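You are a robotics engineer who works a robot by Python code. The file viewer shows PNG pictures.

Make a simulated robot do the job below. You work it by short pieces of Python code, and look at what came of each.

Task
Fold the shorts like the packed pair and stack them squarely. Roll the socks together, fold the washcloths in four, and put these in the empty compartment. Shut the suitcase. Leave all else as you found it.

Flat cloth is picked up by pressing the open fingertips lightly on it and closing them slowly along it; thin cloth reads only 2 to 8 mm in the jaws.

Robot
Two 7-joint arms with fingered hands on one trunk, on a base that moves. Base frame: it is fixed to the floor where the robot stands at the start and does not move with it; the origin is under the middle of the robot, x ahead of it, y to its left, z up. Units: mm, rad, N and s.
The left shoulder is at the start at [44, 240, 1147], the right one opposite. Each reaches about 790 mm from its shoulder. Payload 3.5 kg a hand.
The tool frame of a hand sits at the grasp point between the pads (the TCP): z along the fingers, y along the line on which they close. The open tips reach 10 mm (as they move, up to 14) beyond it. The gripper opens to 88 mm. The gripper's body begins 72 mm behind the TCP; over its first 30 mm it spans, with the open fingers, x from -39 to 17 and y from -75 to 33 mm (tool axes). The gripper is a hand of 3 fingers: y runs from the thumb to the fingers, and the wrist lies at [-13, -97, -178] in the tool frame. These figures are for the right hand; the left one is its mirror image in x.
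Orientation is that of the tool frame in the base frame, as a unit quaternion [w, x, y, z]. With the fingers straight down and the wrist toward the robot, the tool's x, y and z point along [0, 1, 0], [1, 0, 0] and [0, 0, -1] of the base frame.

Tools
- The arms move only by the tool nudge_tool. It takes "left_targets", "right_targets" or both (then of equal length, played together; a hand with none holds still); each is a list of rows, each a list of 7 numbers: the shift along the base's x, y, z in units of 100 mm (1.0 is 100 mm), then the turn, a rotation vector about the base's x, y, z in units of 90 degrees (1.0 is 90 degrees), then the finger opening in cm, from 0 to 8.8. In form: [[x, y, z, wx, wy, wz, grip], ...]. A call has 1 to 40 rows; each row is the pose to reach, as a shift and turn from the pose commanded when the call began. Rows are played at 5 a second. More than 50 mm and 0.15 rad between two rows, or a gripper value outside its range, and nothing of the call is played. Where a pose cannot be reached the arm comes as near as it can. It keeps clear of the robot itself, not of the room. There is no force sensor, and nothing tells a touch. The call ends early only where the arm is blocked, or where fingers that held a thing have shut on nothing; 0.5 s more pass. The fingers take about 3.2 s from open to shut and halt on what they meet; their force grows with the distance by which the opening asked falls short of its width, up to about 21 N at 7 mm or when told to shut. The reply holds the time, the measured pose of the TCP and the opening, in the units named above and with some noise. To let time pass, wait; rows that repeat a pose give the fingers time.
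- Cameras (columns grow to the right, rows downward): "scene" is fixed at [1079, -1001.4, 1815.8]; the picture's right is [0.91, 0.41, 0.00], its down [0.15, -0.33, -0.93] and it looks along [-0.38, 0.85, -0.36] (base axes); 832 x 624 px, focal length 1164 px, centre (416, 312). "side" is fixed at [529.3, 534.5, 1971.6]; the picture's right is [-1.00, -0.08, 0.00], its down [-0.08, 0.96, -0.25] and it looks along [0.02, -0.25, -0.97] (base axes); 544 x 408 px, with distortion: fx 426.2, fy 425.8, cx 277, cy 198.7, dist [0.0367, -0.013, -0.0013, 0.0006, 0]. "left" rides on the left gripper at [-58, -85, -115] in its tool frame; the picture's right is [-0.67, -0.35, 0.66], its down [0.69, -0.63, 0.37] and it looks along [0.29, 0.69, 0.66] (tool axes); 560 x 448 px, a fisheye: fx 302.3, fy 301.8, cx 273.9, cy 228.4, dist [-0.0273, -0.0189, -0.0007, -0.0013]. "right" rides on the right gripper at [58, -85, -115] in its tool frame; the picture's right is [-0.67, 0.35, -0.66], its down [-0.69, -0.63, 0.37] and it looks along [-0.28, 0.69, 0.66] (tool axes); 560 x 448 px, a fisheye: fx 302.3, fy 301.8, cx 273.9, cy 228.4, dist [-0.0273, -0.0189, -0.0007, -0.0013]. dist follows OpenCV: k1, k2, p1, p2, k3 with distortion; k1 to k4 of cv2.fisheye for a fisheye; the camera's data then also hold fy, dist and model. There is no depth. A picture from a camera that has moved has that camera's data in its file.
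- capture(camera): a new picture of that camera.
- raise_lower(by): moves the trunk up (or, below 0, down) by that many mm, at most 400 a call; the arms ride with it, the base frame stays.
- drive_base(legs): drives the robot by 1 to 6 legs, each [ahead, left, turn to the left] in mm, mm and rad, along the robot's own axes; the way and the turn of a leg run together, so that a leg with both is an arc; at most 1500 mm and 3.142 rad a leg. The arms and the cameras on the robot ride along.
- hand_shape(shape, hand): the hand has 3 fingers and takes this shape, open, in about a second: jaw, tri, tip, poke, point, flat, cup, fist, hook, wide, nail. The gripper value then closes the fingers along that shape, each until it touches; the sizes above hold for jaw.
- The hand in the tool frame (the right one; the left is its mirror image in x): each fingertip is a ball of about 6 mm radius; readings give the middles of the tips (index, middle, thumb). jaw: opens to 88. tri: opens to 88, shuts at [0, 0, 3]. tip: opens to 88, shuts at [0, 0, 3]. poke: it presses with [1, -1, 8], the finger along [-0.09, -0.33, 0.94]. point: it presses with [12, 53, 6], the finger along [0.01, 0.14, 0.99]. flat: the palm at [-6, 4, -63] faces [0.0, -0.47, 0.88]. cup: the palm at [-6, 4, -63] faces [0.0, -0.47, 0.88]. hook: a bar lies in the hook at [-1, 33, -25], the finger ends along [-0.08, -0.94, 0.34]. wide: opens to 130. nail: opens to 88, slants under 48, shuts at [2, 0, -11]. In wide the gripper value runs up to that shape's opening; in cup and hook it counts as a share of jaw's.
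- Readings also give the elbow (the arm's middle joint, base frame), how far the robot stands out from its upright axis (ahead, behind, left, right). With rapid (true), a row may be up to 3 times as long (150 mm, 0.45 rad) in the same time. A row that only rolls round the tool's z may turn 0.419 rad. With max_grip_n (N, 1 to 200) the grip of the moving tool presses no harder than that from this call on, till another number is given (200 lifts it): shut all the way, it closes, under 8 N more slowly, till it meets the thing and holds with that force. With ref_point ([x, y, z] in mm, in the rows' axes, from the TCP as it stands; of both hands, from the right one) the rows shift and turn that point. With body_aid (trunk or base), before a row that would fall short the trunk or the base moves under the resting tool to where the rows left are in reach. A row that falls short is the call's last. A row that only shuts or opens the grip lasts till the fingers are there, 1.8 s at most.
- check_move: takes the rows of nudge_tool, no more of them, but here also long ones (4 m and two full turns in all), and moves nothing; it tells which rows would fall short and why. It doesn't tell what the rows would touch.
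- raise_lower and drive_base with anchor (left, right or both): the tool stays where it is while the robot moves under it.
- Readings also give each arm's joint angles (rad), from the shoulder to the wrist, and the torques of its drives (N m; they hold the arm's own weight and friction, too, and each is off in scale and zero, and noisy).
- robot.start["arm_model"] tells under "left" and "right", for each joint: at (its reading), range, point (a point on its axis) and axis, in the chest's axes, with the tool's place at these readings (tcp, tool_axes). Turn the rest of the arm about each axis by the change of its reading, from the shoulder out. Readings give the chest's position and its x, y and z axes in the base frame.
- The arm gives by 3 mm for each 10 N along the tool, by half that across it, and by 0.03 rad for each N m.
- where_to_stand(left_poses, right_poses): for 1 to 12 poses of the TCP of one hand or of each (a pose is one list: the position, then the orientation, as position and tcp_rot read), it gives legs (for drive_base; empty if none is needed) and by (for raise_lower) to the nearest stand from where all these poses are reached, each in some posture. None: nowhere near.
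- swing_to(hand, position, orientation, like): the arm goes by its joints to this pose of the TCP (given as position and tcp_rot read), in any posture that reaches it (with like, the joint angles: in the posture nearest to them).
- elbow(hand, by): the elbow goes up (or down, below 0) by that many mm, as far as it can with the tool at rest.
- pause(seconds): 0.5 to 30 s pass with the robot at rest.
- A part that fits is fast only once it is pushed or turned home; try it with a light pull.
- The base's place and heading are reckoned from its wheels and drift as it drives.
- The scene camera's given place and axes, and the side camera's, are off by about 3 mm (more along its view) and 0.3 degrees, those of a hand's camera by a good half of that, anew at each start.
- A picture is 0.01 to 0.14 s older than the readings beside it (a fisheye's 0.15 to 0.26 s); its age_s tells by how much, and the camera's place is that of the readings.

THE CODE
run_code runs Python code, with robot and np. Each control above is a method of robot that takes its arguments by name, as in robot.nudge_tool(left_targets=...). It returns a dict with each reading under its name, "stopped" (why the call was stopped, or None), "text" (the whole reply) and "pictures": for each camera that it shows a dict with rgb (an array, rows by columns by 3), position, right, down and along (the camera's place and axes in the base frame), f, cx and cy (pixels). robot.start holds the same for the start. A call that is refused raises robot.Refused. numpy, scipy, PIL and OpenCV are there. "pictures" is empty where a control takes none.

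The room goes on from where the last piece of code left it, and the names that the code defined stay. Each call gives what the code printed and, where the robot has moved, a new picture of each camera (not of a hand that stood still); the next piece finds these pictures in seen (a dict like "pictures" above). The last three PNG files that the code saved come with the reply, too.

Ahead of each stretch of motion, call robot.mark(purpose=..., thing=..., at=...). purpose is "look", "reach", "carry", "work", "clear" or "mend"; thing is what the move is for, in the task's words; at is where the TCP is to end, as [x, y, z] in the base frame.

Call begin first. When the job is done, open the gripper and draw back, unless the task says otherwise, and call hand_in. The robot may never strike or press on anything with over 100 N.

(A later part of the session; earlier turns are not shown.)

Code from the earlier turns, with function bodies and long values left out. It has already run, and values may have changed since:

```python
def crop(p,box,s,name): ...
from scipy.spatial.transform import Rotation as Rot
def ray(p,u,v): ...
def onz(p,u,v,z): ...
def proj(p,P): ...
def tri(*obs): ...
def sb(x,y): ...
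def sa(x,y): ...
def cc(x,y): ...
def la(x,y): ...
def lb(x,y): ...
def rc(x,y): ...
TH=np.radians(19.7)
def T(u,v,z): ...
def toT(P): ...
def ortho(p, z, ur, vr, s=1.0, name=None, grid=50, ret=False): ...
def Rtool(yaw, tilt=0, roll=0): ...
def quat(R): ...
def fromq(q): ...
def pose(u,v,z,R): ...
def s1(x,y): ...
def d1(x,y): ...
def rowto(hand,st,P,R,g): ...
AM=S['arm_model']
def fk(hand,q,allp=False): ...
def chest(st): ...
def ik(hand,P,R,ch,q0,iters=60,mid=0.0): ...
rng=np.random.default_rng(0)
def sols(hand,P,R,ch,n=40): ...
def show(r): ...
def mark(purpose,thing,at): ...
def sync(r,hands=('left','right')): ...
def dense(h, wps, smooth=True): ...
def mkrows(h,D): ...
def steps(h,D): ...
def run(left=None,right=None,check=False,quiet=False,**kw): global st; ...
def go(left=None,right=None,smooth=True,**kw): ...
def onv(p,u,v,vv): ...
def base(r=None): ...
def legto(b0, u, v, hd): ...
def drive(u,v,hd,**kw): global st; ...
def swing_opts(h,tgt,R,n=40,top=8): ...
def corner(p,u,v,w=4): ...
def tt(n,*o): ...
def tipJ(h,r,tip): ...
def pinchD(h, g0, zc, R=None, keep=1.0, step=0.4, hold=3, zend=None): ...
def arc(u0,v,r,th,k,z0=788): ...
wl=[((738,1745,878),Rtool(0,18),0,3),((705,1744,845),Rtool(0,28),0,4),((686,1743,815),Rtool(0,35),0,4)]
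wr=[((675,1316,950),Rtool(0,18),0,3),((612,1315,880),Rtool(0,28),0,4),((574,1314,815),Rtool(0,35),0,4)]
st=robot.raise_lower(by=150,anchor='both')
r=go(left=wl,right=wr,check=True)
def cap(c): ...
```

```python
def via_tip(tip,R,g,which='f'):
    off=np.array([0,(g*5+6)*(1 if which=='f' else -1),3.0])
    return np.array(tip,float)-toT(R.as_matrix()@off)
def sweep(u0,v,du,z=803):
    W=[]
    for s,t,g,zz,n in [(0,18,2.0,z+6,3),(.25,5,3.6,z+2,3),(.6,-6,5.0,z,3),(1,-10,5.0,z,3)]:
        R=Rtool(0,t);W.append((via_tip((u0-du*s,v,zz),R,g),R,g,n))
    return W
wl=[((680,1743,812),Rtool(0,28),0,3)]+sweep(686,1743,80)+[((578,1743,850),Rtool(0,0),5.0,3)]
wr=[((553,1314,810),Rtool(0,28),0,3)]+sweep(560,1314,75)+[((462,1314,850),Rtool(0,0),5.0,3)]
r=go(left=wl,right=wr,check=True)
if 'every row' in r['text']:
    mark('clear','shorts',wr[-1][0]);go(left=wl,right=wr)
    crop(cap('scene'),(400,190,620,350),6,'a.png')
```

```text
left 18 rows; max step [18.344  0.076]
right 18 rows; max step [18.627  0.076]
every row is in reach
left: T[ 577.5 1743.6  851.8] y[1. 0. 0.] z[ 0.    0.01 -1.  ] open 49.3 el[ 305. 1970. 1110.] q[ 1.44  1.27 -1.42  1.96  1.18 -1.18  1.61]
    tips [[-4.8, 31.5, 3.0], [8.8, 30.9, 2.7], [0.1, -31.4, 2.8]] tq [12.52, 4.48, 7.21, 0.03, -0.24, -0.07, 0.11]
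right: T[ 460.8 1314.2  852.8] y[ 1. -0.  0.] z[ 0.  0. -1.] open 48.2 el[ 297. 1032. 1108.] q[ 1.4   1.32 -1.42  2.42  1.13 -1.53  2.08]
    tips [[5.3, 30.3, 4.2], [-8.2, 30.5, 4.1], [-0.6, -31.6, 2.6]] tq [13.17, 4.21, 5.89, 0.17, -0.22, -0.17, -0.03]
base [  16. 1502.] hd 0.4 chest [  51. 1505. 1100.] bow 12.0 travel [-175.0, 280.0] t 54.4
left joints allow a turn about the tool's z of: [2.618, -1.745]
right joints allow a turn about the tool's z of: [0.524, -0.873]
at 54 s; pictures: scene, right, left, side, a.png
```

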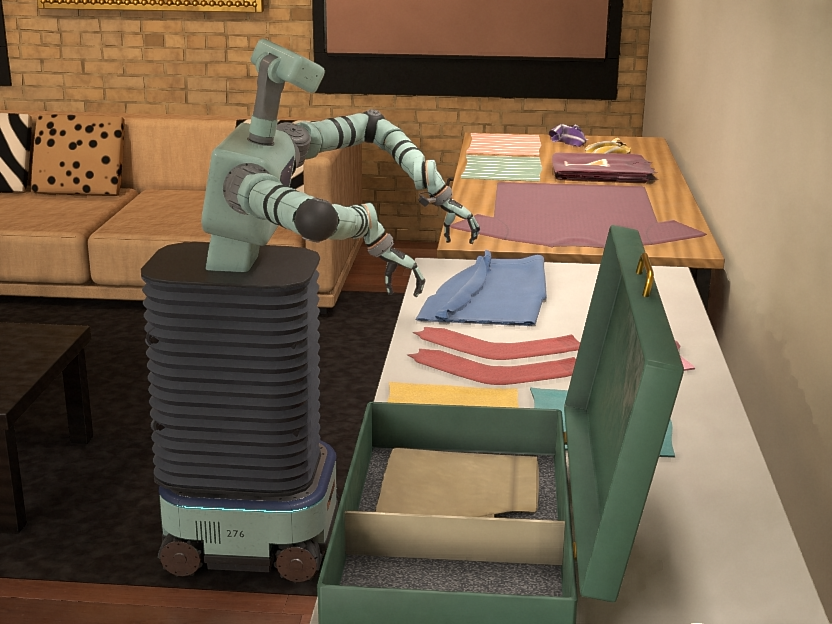

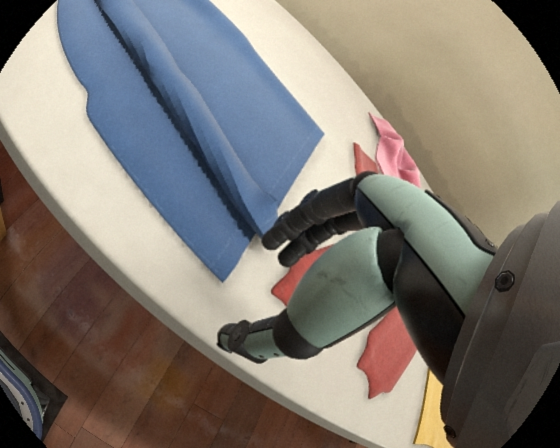

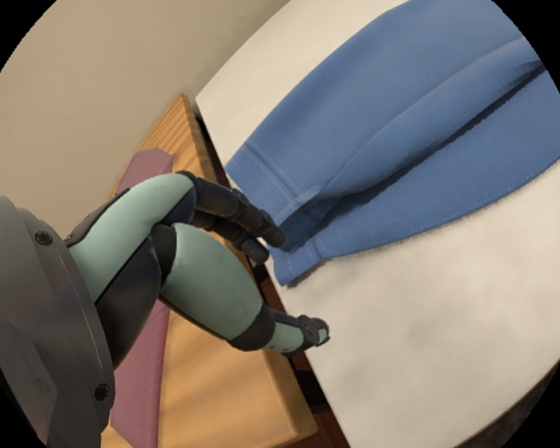

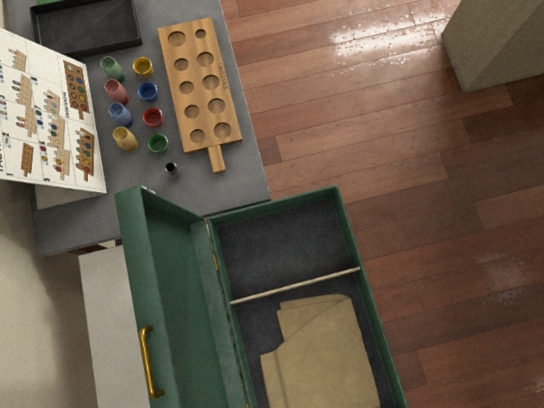

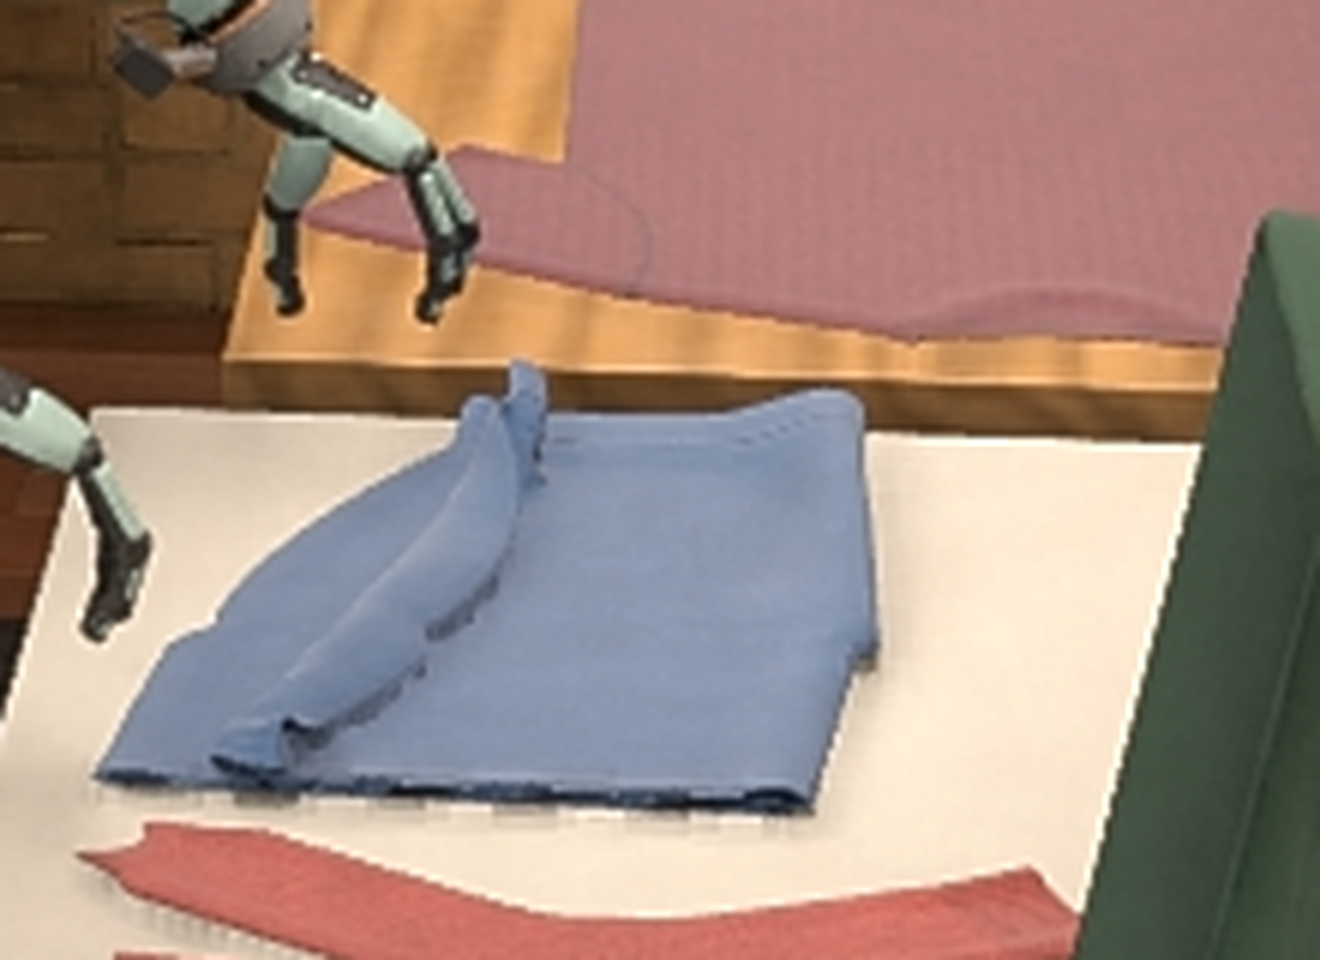

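```python
P7=dict(seen)
ortho(P7['right'],790,(440,900),(1200,1850),2,'a.png')
ortho(P7['left'],790,(440,900),(1200,1850),2,'b.png')
ortho(P7['scene'],792,(420,880),(1200,1900),2,'c.png')
```

```text
at 54 s; pictures: a.png, b.png, c.png
```

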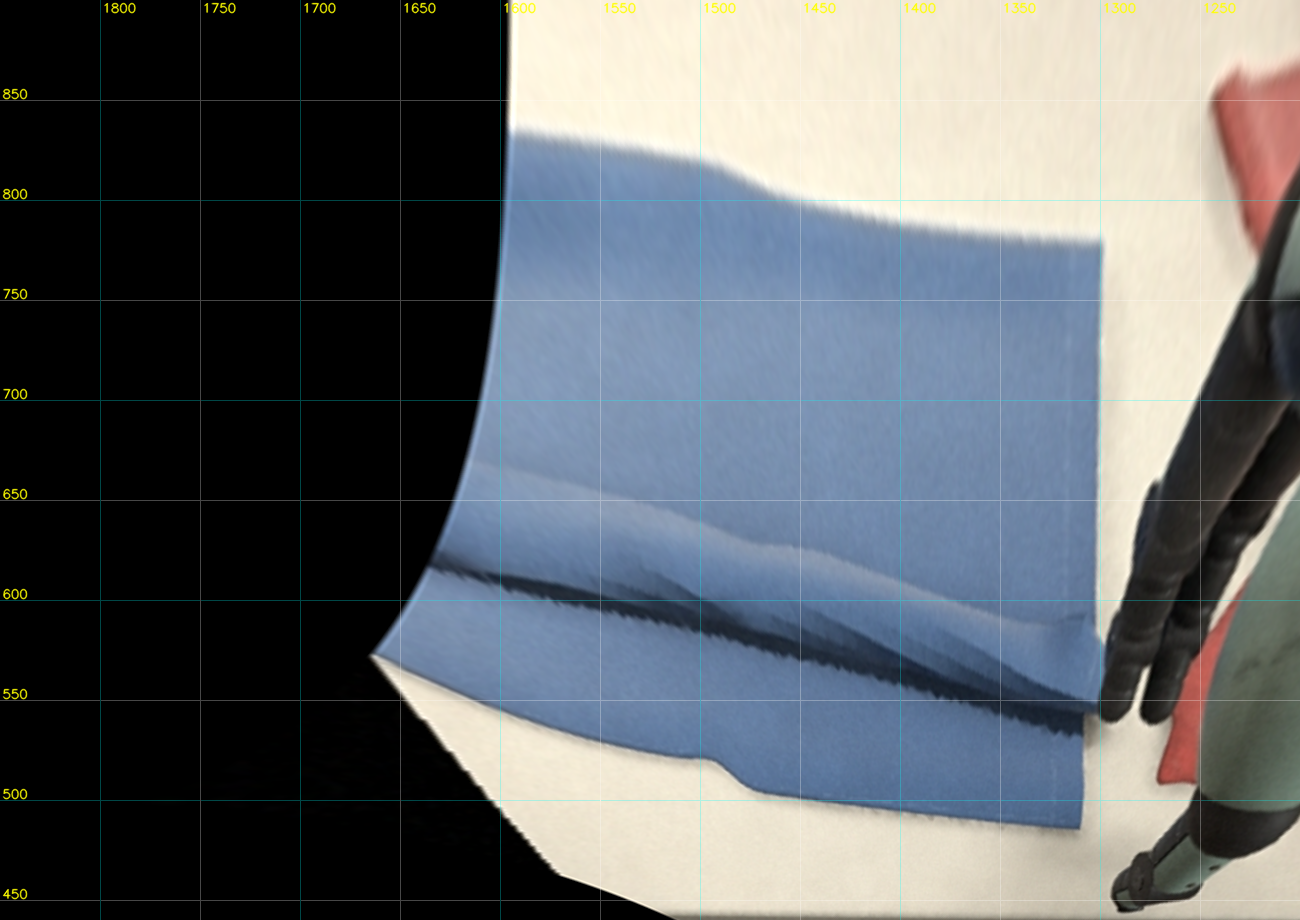

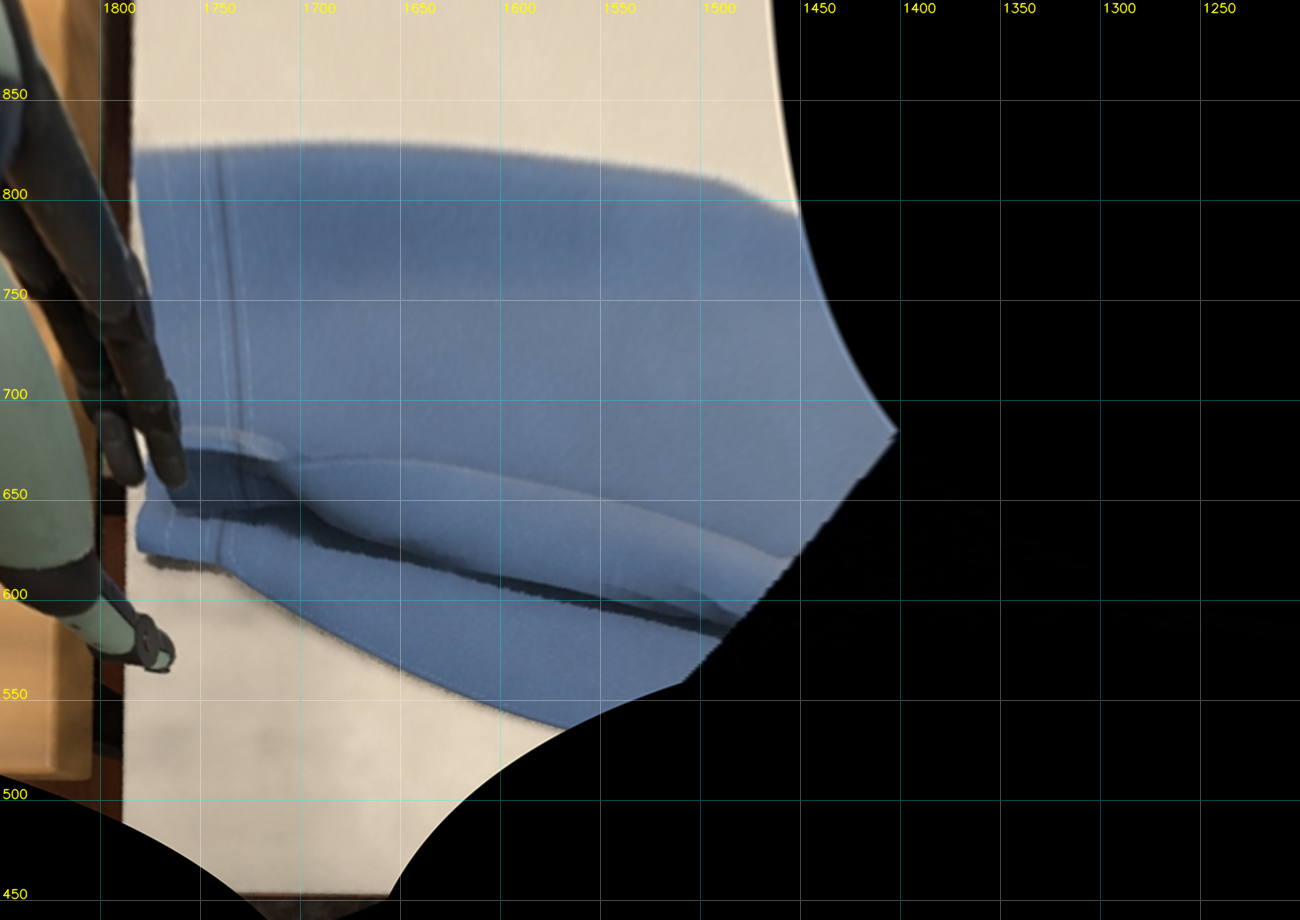

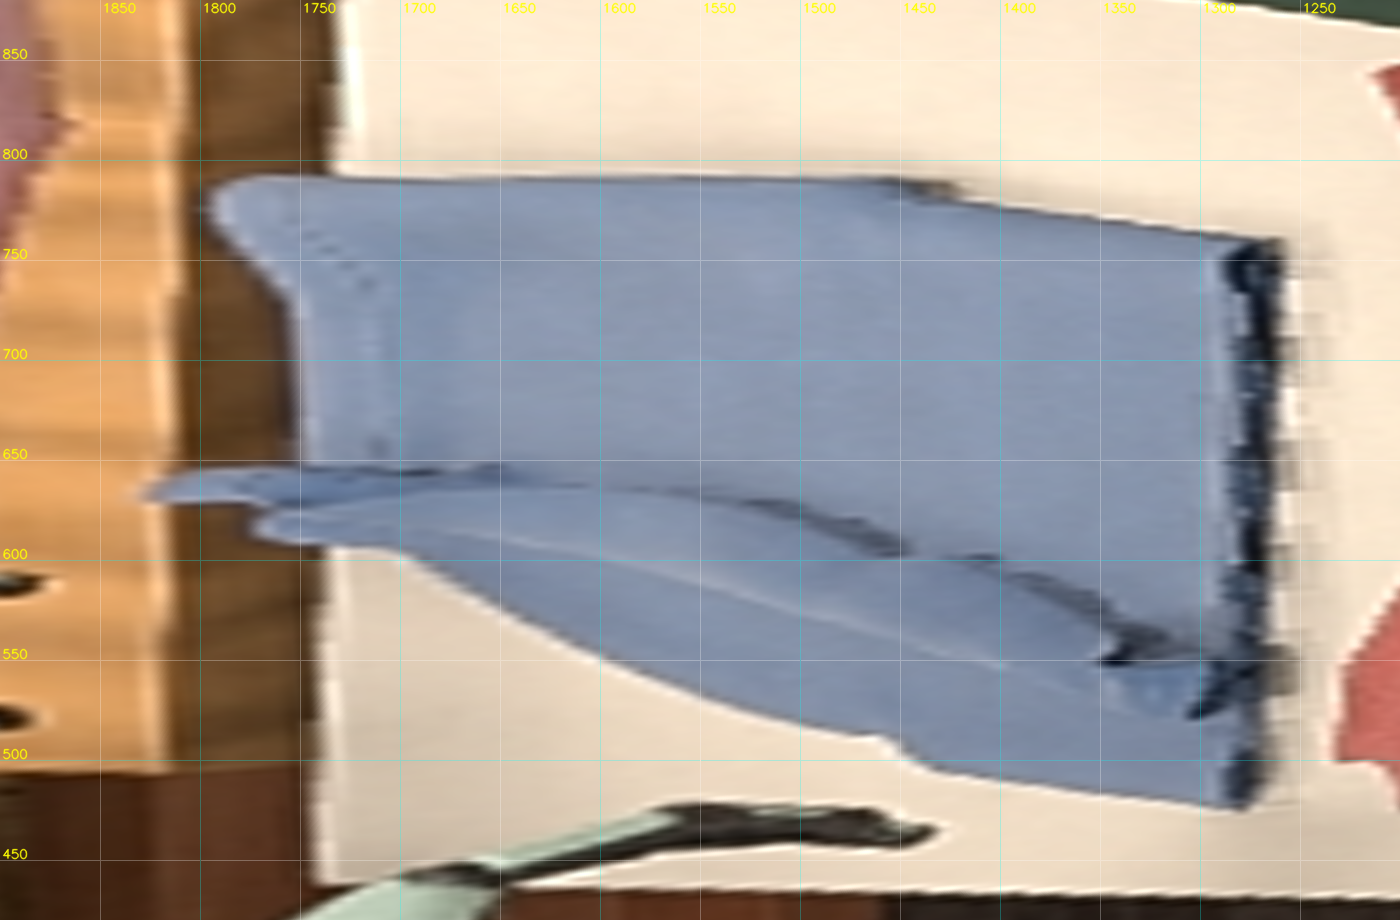

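```python
Rs=Rtool(0,-15)
def tipw(u,v,z,n,g=7.5,R=Rs): return (via_tip((u,v,z),R,g),R,g,n)
wl=[tipw(680,1640,850,7),tipw(690,1610,797,4),tipw(675,1610,794,2),tipw(560,1620,793,9),tipw(535,1622,800,3),tipw(520,1625,860,3)]
wr=[tipw(625,1375,850,7),tipw(640,1400,797,4),tipw(625,1400,794,2),tipw(512,1405,793,9),tipw(490,1405,800,3),tipw(490,1400,860,3)]
r=go(left=wl,right=wr,check=True)
if 'every row' in r['text']:
    mark('mend','shorts',wr[-1][0]);go(left=wl,right=wr)
    crop(cap('scene'),(400,190,620,350),6,'a.png')
```

```text
left 28 rows; max step [28.59   0.037]
right 28 rows; max step [28.064  0.037]
every row is in reach
left: T[ 477.6 1625.9  876.2] y[ 0.97  0.   -0.25] z[-0.25  0.   -0.97] open 75.1 el[ 357. 1907. 1144.] q[ 1.72  1.06 -1.52  2.14  1.62 -1.52  1.99]
    tips [[-5.5, 43.9, 3.7], [10.4, 43.9, 3.0], [0.2, -44.0, 3.3]] tq [12.63, 2.68, 6.5, -0.71, -0.29, -0.05, 0.08]
right: T[ 447.  1400.1  876.6] y[ 0.97  0.   -0.26] z[-0.26  0.   -0.97] open 76.7 el[ 365. 1108. 1132.] q[ 1.67  1.04 -1.46  2.24  1.64 -1.64  2.14]
    tips [[5.1, 43.3, 2.4], [-10.0, 43.2, 3.7], [0.1, -44.3, 2.7]] tq [15.61, 3.06, 6.72, -0.82, -0.2, -0.03, -0.04]
base [  16. 1502.] hd 0.4 chest [  52. 1505. 1100.] bow 12.0 travel [-175.0, 280.0] t 60.7
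left joints allow a turn about the tool's z of: [2.269, -1.571]
right joints allow a turn about the tool's z of: [1.571, -2.443]
at 61 s; pictures: scene, right, left, side, a.png
```

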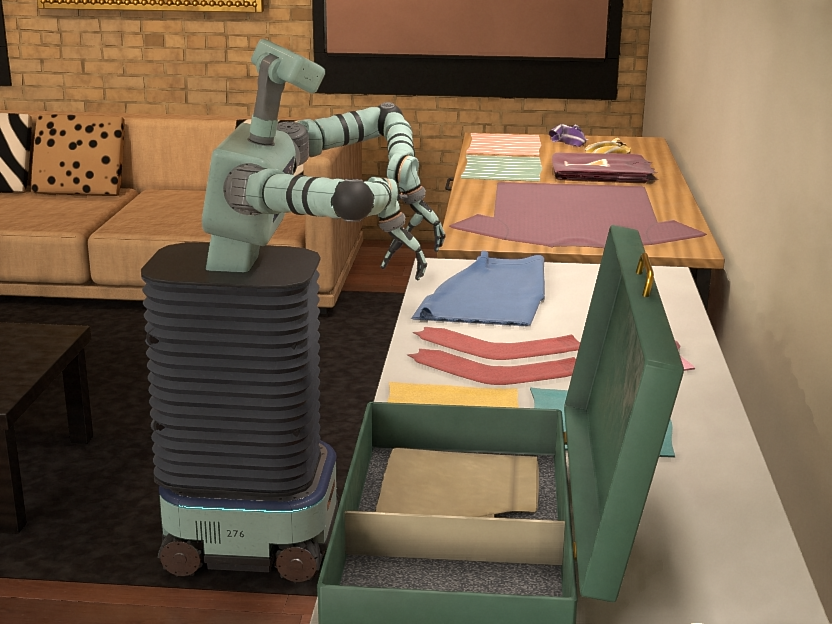

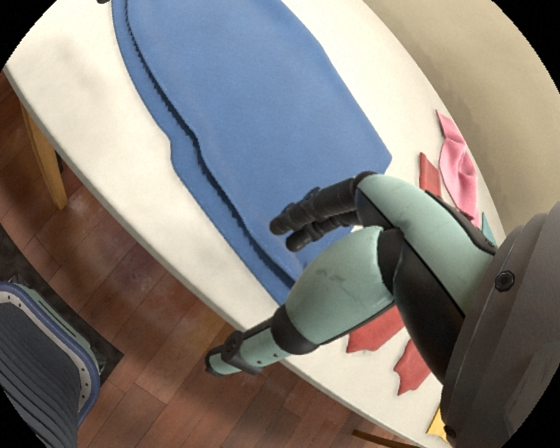

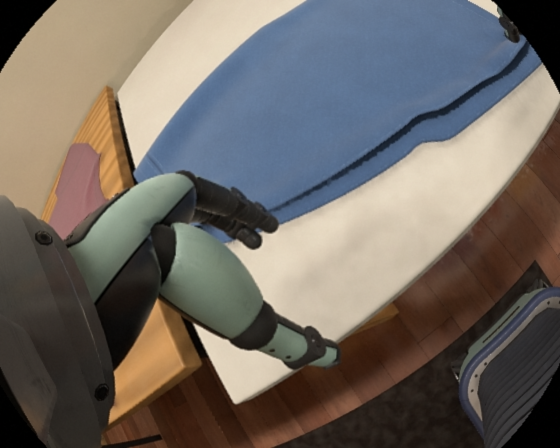

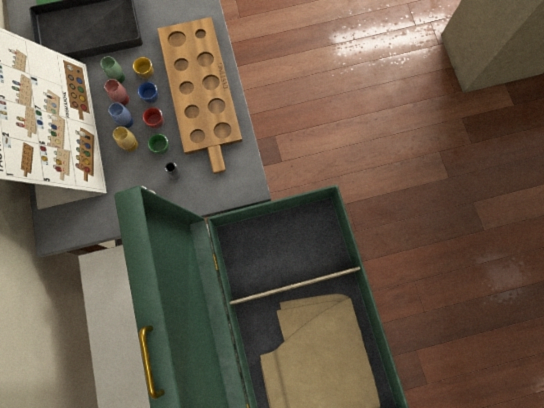

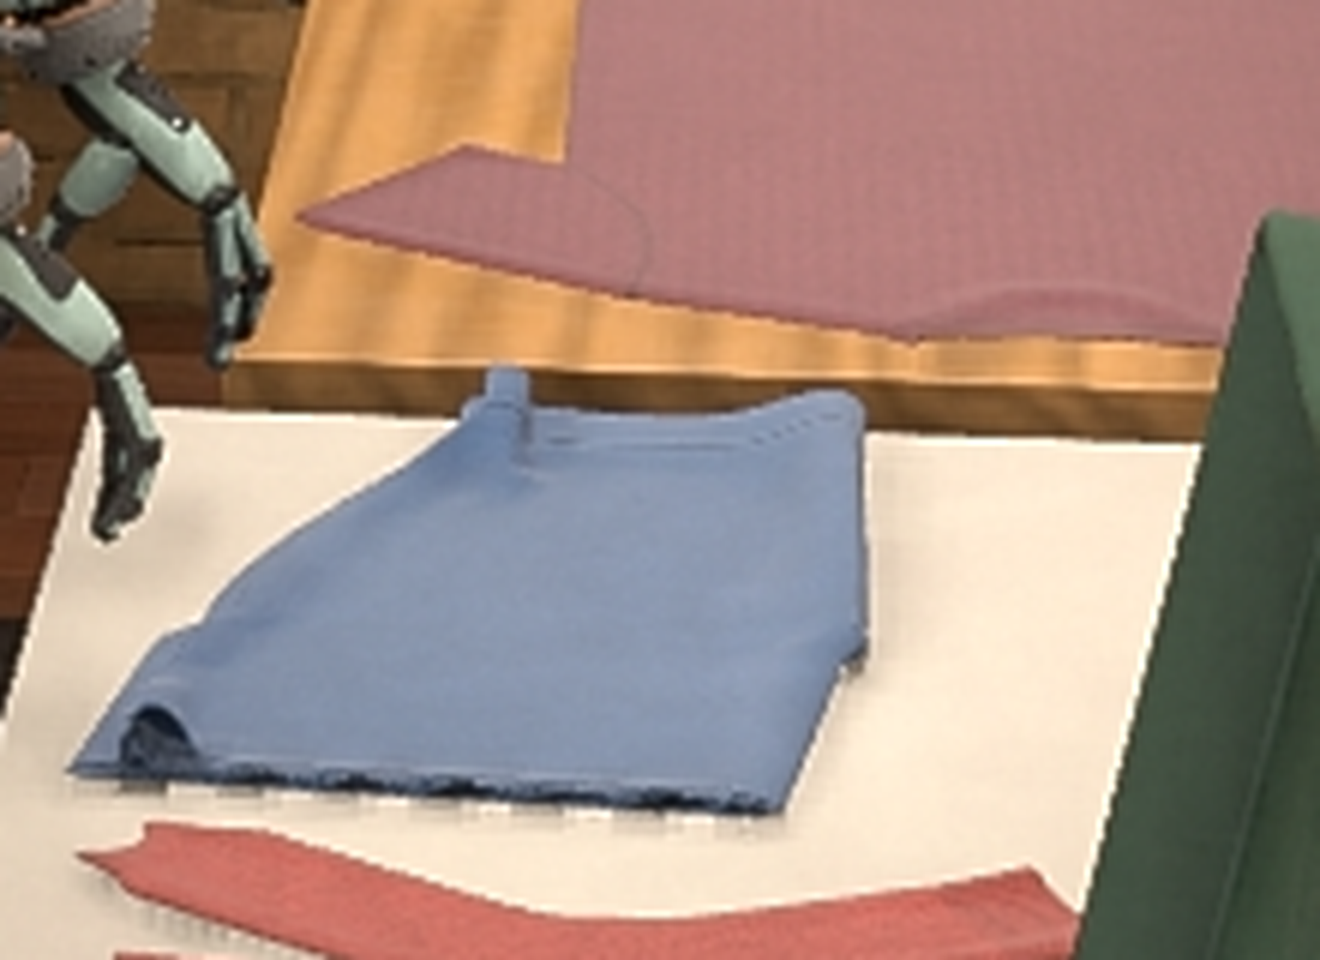

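```python
P8=dict(seen)
ortho(P8['right'],784,(440,900),(1200,1850),2,'a.png')
ortho(P8['left'],784,(440,900),(1200,1850),2,'b.png')
ortho(P8['scene'],784,(420,880),(1200,1900),2,'c.png')
```

```text
at 61 s; pictures: a.png, b.png, c.png
```

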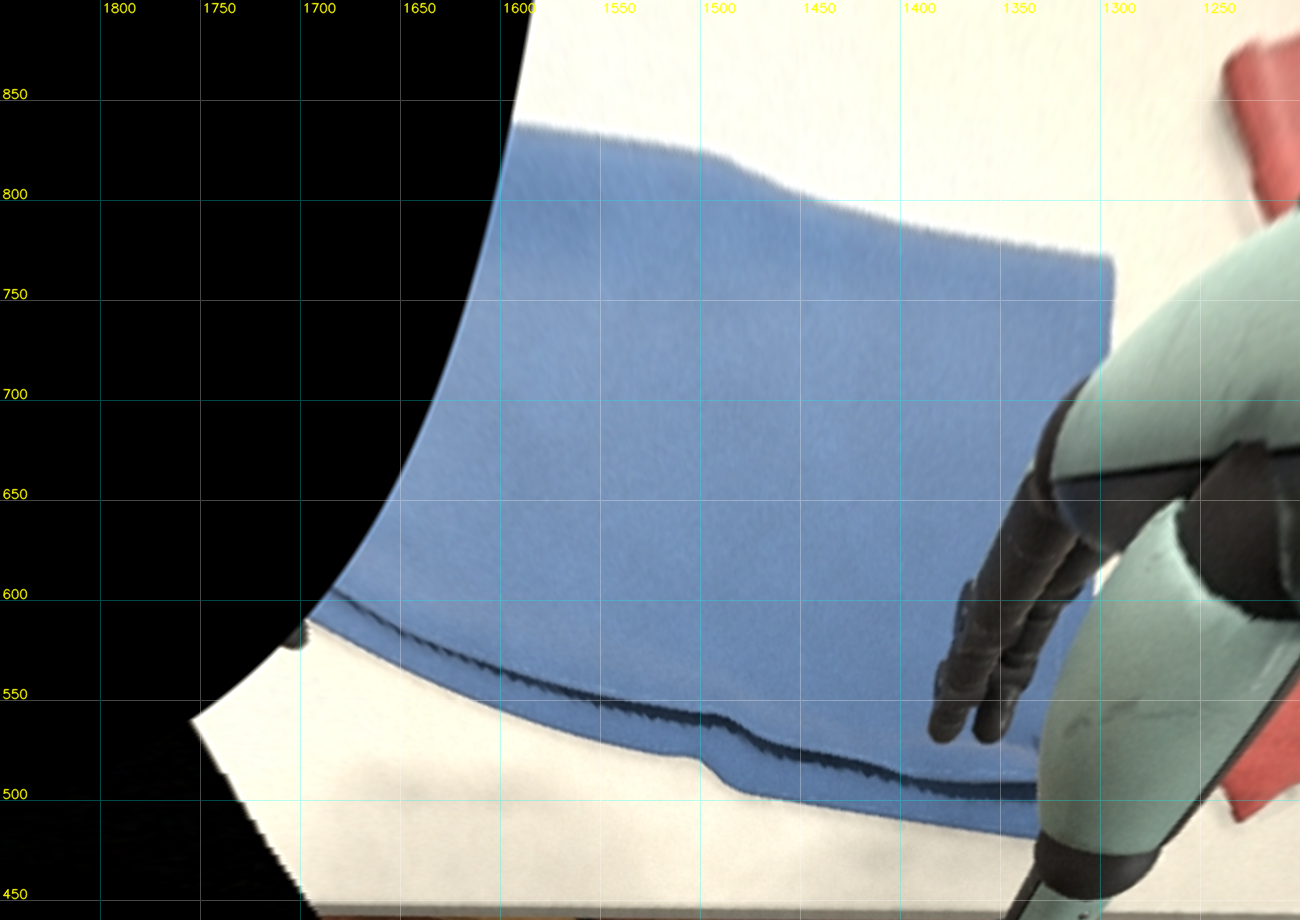

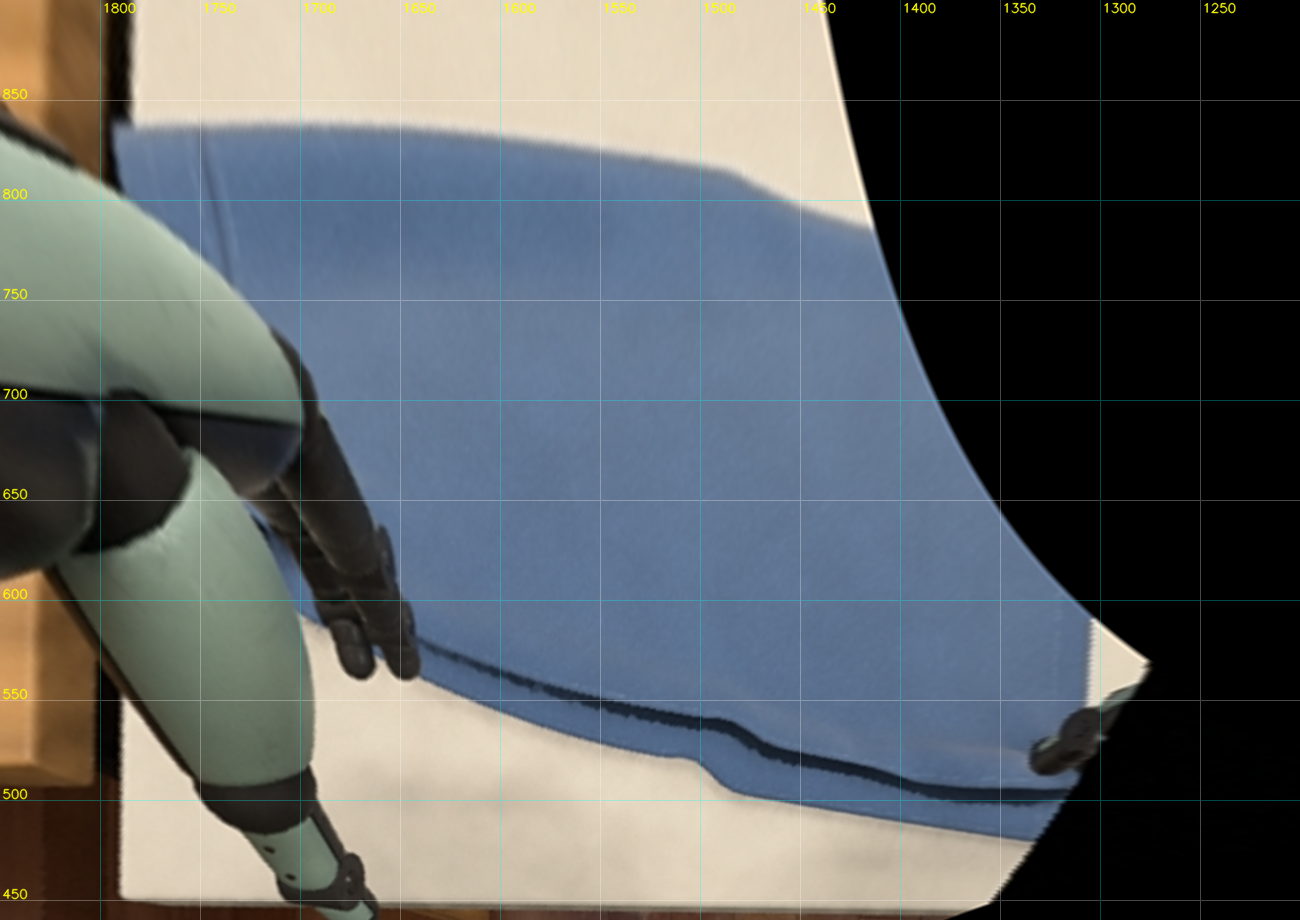

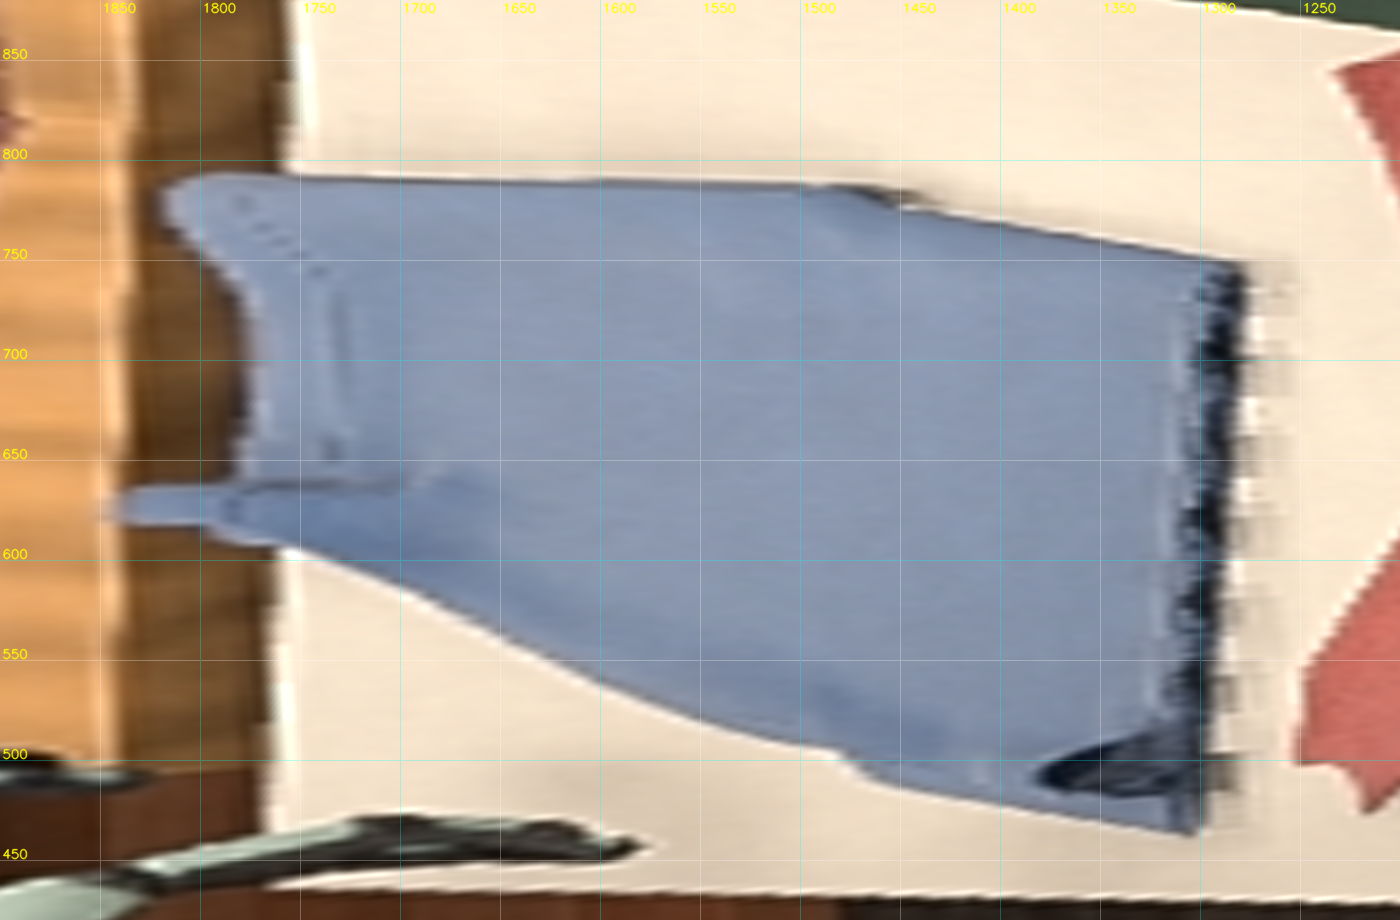

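```python
def chest_at(u,v,hd,tr):
    # tr = travel left down (abs): 225 at start, 25 low
    off=np.interp(tr,[0,25,175,225,300],[130,116,37,18,-5]);z=np.interp(tr,[0,25,175,225,300],[890,920,1100,1154,1232]);bow=np.interp(tr,[0,25,175,225,300],[30.5,27.8,12.1,8.1,3])
    a=TH+np.radians(hd);C=(Rot.from_rotvec([0,0,a])*Rot.from_rotvec([0,np.radians(bow),0])).as_matrix()
    return T(u,v,z)+off*np.array([np.cos(a),np.sin(a),0]),C
SEEDS=[[1.5,1.0,-1.3,1.6,1.4,-1.3,1.4],[2.1,1.2,-1.7,1.6,1.8,-1.1,1.3],[1.0,.8,-.8,1.7,1.0,-1.7,1.5],[1.6,1.0,-1.4,1.6,0.2,-1.0,0.8],[1.6,1.0,-1.4,1.6,2.3,-1.5,2.0],[1.4,.6,-1.0,1.4,0,-1.5,0],[1.9,1.0,-1.6,1.5,1.8,-.6,0],[1.2,.5,-.6,1.5,1.5,-2,2]]
def best(h,P,R,ch):
    rg=np.array(AM[h]['range']);b=(-1,None,None)
    for s in SEEDS:
        q,e,er,pts=ik(h,T(*P),R,ch,s,40)
        if e<1 and er<.01 and q[5]<0 and pts[3][2]>880:
            m=min((q-rg[:,0]).min(),(rg[:,1]-q).min())
            if m>b[0]: b=(m,q,toT(pts[3]))
    return b
def feas(stand,items,verbose=False):
    ch=chest_at(*stand);out=[]
    for h,P,R in items:
        m,q,el=best(h,P,R,ch);out.append(round(float(m),2))
        if verbose: print(h,P,round(m,2),None if q is None else q.round(2),None if el is None else el.round())
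    return out
A=[('left',(782,1735,795),Rtool(-90)),('right',(655,1735,795),Rtool(90)),('left',(782,1620,950),Rtool(-90)),('right',(655,1620,950),Rtool(90))]
B=[('left',(782,1370,950),Rtool(-90)),('right',(655,1370,950),Rtool(90)),('left',(782,1270,805),Rtool(-90,-20)),('right',(655,1270,805),Rtool(90,20)),('left',(782,1190,805),Rtool(-90,15)),('right',(655,1190,805),Rtool(90,-15))]
for tr in (175,125,75):
  for u in (150,190):
    for v in (1560,1620):
        print(tr,u,v,feas((u,v,0,tr),A),feas((u,v-250,0,tr),B))
```

```text
175 150 1560 [0.74, 0.58, 0.83, 0.87] [0.83, 0.87, -1.0, 0.91, -1.0, 0.87]
175 150 1620 [0.75, 0.78, 0.69, 0.86] [0.69, 0.86, -1.0, 0.78, -1.0, 0.85]
175 190 1560 [0.9, 0.64, 0.82, 0.81] [0.82, 0.81, 0.61, 0.77, 0.59, 0.69]
175 190 1620 [0.93, 0.83, 0.76, 0.71] [0.76, 0.71, -1.0, 0.76, -1.0, 0.66]
125 150 1560 [0.82, 0.72, 0.71, 0.78] [0.71, 0.78, 0.62, 0.72, 0.63, 0.69]
125 150 1620 [0.9, 0.88, 0.77, 0.72] [0.77, 0.72, -1.0, 0.59, -1.0, 0.67]
125 190 1560 [0.78, 0.76, 0.67, 0.74] [0.67, 0.74, 0.78, 0.54, 0.76, 0.51]
125 190 1620 [0.87, 0.86, 0.78, 0.63] [0.78, 0.63, 0.58, 0.54, 0.6, 0.5]
75 150 1560 [0.61, 0.82, 0.56, 0.68] [0.56, 0.68, 0.75, 0.55, 0.77, 0.55]
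75 150 1620 [0.61, 0.88, 0.63, 0.56] [0.63, 0.56, 0.57, 0.54, 0.63, 0.53]
75 190 1560 [0.52, 0.85, 0.5, 0.68] [0.5, 0.68, 0.82, 0.38, 0.84, 0.39]
75 190 1620 [0.63, 0.73, 0.63, 0.57] [0.63, 0.57, 0.71, 0.38, 0.75, 0.37]
at 61 s; pictures: none, as the robot has not moved
```

```python
for tr in (175,100):
  for st_ in [(190,1500,0),(190,1620,0),(170,1650,-20),(140,1720,-30)]:
    print(tr,st_,[ (t,feas(st_+(tr,),[('left',(765,1480,795),Rtool(-90,t)),('right',(570,1480,795),Rtool(-90,t)),('right',(570,1480,795),Rtool(90,-t))])) for t in (0,25)])
for tr in (225,175):
  for st_ in [(60,470,0),(150,470,0)]:
    print(tr,st_,feas(st_+(tr,),[('left',(760,580,1080),Rtool(0)),('right',(760,385,1080),Rtool(0)),('right',(760,385,1080),Rtool(180)),('left',(505,580,820),Rtool(0)),('right',(505,385,820),Rtool(0)),('right',(505,385,820),Rtool(180,-20))]))
```

```text
175 (190, 1500, 0) [(0, [0.85, -1.0, 0.45]), (25, [0.77, -1.0, 0.57])]
175 (190, 1620, 0) [(0, [0.5, -1.0, 0.37]), (25, [0.54, -1.0, 0.37])]
175 (170, 1650, -20) [(0, [0.98, 0.02, 0.8]), (25, [0.92, -1.0, 0.78])]
175 (140, 1720, -30) [(0, [0.94, 0.02, 0.78]), (25, [0.97, -1.0, 0.83])]
100 (190, 1500, 0) [(0, [0.89, -1.0, 0.19]), (25, [0.63, -1.0, 0.35])]
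100 (190, 1620, 0) [(0, [0.75, -1.0, 0.1]), (25, [0.8, -1.0, 0.13])]
100 (170, 1650, -20) [(0, [1.02, 0.02, 0.52]), (25, [0.88, -1.0, 0.55])]
100 (140, 1720, -30) [(0, [1.06, 0.02, 0.61]), (25, [0.87, 0.02, 0.74])]
225 (60, 470, 0) [0.96, 0.9, -1.0, 0.4, 0.44, 0.69]
225 (150, 470, 0) [0.95, 0.99, -1.0, 0.13, 0.18, 0.56]
175 (60, 470, 0) [1.02, 0.97, -1.0, 0.24, 0.28, 0.58]
175 (150, 470, 0) [0.93, 0.97, -1.0, -1.0, -1.0, 0.41]
at 61 s; pictures: none, as the robot has not moved
```

```python
def best2(h,P,R,ch,n=14):
    rg=np.array(AM[h]['range']);b={-1:(-1,None,None),1:(-1,None,None)}
    seeds=SEEDS+[np.r_[rng.uniform([1,.3,-2.2,1.0],[2.6,1.5,0,2.0]),rng.uniform(rg[4:,0],rg[4:,1])] for _ in range(n)]
    for s in seeds:
        q,e,er,pts=ik(h,T(*P),R,ch,s,40)
        if e<1 and er<.01 and pts[3][2]>880:
            m=min((q-rg[:,0]).min(),(rg[:,1]-q).min());k=1 if q[5]>0 else -1
            if m>b[k][0]: b[k]=(round(float(m),2),q.round(2),toT(pts[3]).round())
    return b
ch=chest_at(170,1500,0,175)
for yaw in range(-120,211,30):
    b=best2('right',(600,1400,795),Rtool(yaw),ch);print(yaw,b[-1],'|',b[1][:2])
```

```text
-120 (0.24, array([ 1.51,  0.52, -1.45,  1.58,  2.62, -2.56, -1.75]), array([ 560., 1222., 1041.])) | (0.78, array([ 1.76,  0.51, -1.77,  1.58, -2.03,  2.08, -0.38]))
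-90 (0.56, array([ 1.69,  0.53, -1.69,  1.76,  2.3 , -2.27, -2.28]), array([ 568., 1235., 1089.])) | (0.19, array([ 1.6 ,  0.54, -1.59,  1.76, -2.68,  2.44, -0.92]))
-60 (0.39, array([ 1.63,  0.6 , -1.66,  1.97,  1.99, -2.32, -2.61]), array([ 564., 1211., 1077.])) | (0.5, array([ 1.95,  0.51, -1.99,  1.97, -2.36,  1.81, -0.77]))
-30 (-1, None, None) | (0.2, array([ 1.97,  0.6 , -2.07,  2.16, -2.66,  1.66, -0.97]))
0 (0.25, array([ 0.81,  0.69, -0.92,  2.27,  1.04, -2.16,  2.03]), array([ 443., 1115.,  903.])) | (-1, None)
30 (0.25, array([ 0.66,  0.74, -0.71,  2.26,  1.02, -1.69,  1.17]), array([ 406., 1091.,  892.])) | (-1, None)
60 (0.37, array([ 0.66,  0.78, -0.61,  2.14,  1.36, -1.46,  0.43]), array([ 406., 1079.,  902.])) | (0.02, array([ 2.11,  0.86, -2.44,  2.14,  2.84,  0.35, -1.14]))
90 (0.56, array([ 0.7 ,  0.69, -0.52,  1.95,  1.79, -1.67, -0.14]), array([ 422., 1103.,  895.])) | (0.55, array([ 1.79,  1.05, -2.  ,  1.97, -1.13,  0.38,  2.22]))
120 (0.71, array([ 0.83,  0.62, -0.56,  1.74,  2.15, -2.01, -0.48]), array([ 456., 1132.,  904.])) | (0.75, array([ 1.52,  0.98, -1.6 ,  1.76, -1.25,  1.04,  1.52]))
150 (0.39, array([ 1.24,  0.76, -1.12,  1.58,  2.47, -1.84, -1.05]), array([ 521., 1133., 1004.])) | (0.94, array([ 1.26,  0.77, -1.15,  1.58, -1.8 ,  1.81,  0.94]))
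180 (0.23, array([ 1.39,  0.65, -1.28,  1.47,  2.63, -2.12, -1.31]), array([ 545., 1174., 1025.])) | (0.98, array([ 1.56,  0.68, -1.55,  1.47, -1.66,  1.88,  0.42]))
210 (0.19, array([ 1.52,  0.57, -1.46,  1.47,  2.67, -2.28, -1.61]), array([ 560., 1209., 1050.])) | (0.73, array([ 1.79,  0.55, -1.84,  1.47, -1.63,  1.88, -0.01]))
at 61 s; pictures: none, as the robot has not moved
```

```python
mark('reach','shorts',(778,1728,850))
drive(188,1570,0)
wl=[((760,1735,890),Rtool(-70),6.0,9),((778,1728,850),Rtool(-90),6.0,4)]
wr=[((630,1640,890),Rtool(70),6.0,9),((658,1728,850),Rtool(90),6.0,4)]
r=go(left=wl,right=wr,check=True)
if 'every row' in r['text']: go(left=wl,right=wr)
```

```text
leg [172.469  67.283  -0.007]
left: T[ 651.4 1688.5  876.5] y[ 0.97 -0.01 -0.25] z[-0.25  0.   -0.97] open 75.1 el[ 529. 1974. 1153.] q[ 1.74  1.08 -1.52  2.21  1.62 -1.54  2.05]
    tips [[-5.5, 43.9, 3.7], [10.4, 43.9, 3.0], [0.2, -44.0, 3.3]] tq [11.59, 2.52, 6.41, -1.16, -0.33, -0.04, 0.06]
right: T[ 618.  1462.8  876.9] y[ 0.97 -0.01 -0.25] z[-0.25  0.   -0.97] open 76.7 el[ 531. 1169. 1141.] q[ 1.7   1.05 -1.46  2.31  1.65 -1.67  2.21]
    tips [[5.1, 43.3, 2.4], [-10.0, 43.2, 3.7], [0.1, -44.3, 2.7]] tq [14.6, 3.45, 6.36, -1.06, -0.21, 0.02, -0.07]
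base [ 186. 1570.] hd -0.3 chest [ 241. 1571. 1097.] bow 13.0 travel [-175.0, 279.0] t 62.9
left 13 rows; max step [18.344  0.138]
right 13 rows; max step [33.413  0.139]
every row is in reach
left: T[ 779.1 1728.3  848.7] y[-0.   -1.    0.01] z[-0.   -0.01 -1.  ] open 62.5 el[ 527. 1977. 1054.] q[ 1.34  0.96 -1.08  1.36  2.35 -1.35 -0.67]
    tips [[-5.7, 35.5, 3.5], [9.1, 36.3, 2.8], [0.3, -35.8, 3.1]] tq [14.74, 5.65, 6.91, 1.03, 0.22, 0.16, 0.14]
right: T[ 658.4 1727.5  850. ] y[ 0.  1. -0.] z[-0. -0. -1.] open 58.7 el[ 577. 1351. 1041.] q[ 1.56  0.34 -1.23  1.46  1.76 -1.1   0.1 ]
    tips [[5.2, 35.1, 2.8], [-8.7, 35.8, 2.2], [0.5, -37.2, 1.5]] tq [19.65, 2.35, 7.46, 0.14, 0.15, 0.33, -0.03]
base [ 186. 1570.] hd -0.3 chest [ 243. 1572. 1097.] bow 13.0 travel [-175.0, 279.0] t 66.6
left joints allow a turn about the tool's z of: [0.873, -1.222]
right joints allow a turn about the tool's z of: [2.094, -1.047]
at 67 s; pictures: scene, right, left, side
```

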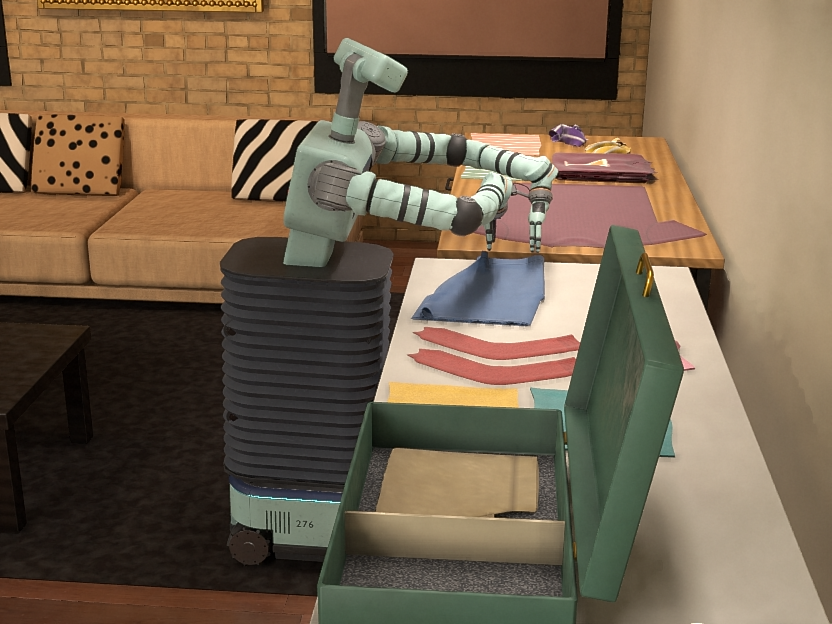

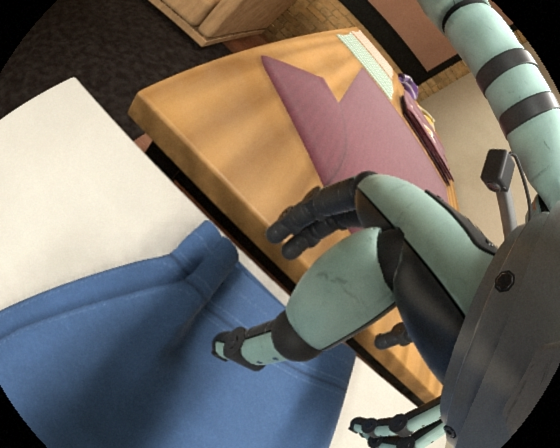

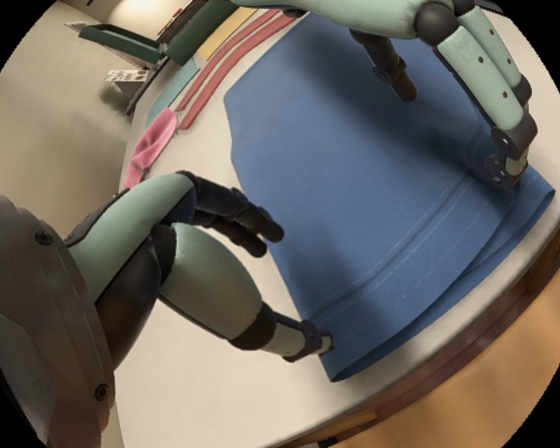

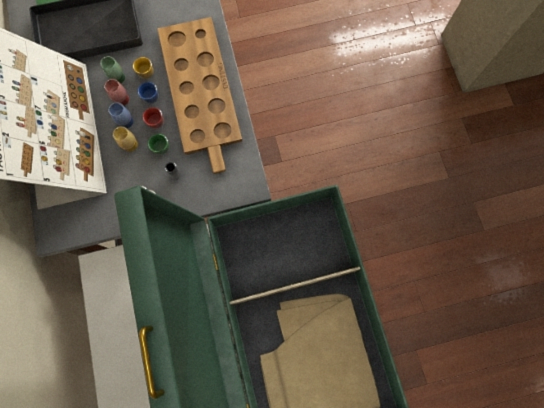

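```python
P9=dict(seen)
ortho(P9['right'],786,(560,860),(1600,1850),3.5,'a.png',grid=25)
ortho(P9['left'],786,(460,860),(1250,1850),2.4,'b.png',grid=25)
crop(P9['left'],(280,120,560,420),4,'c.png')
tt('lower near corner',(P9['left'],555,191),(P9['right'],207,220))
tt('fold corner',(P9['left'],332,381),(P9['right'],356,352))
```

```text
lower near corner [ 625.8 1780.4  791.1] [0.8, 0.8] [(555, 191), (207, 220)]
fold corner [ 802.2 1772.7  805.4] [0.7, 0.7] [(332, 381), (356, 352)]
at 67 s; pictures: a.png, b.png, c.png
```

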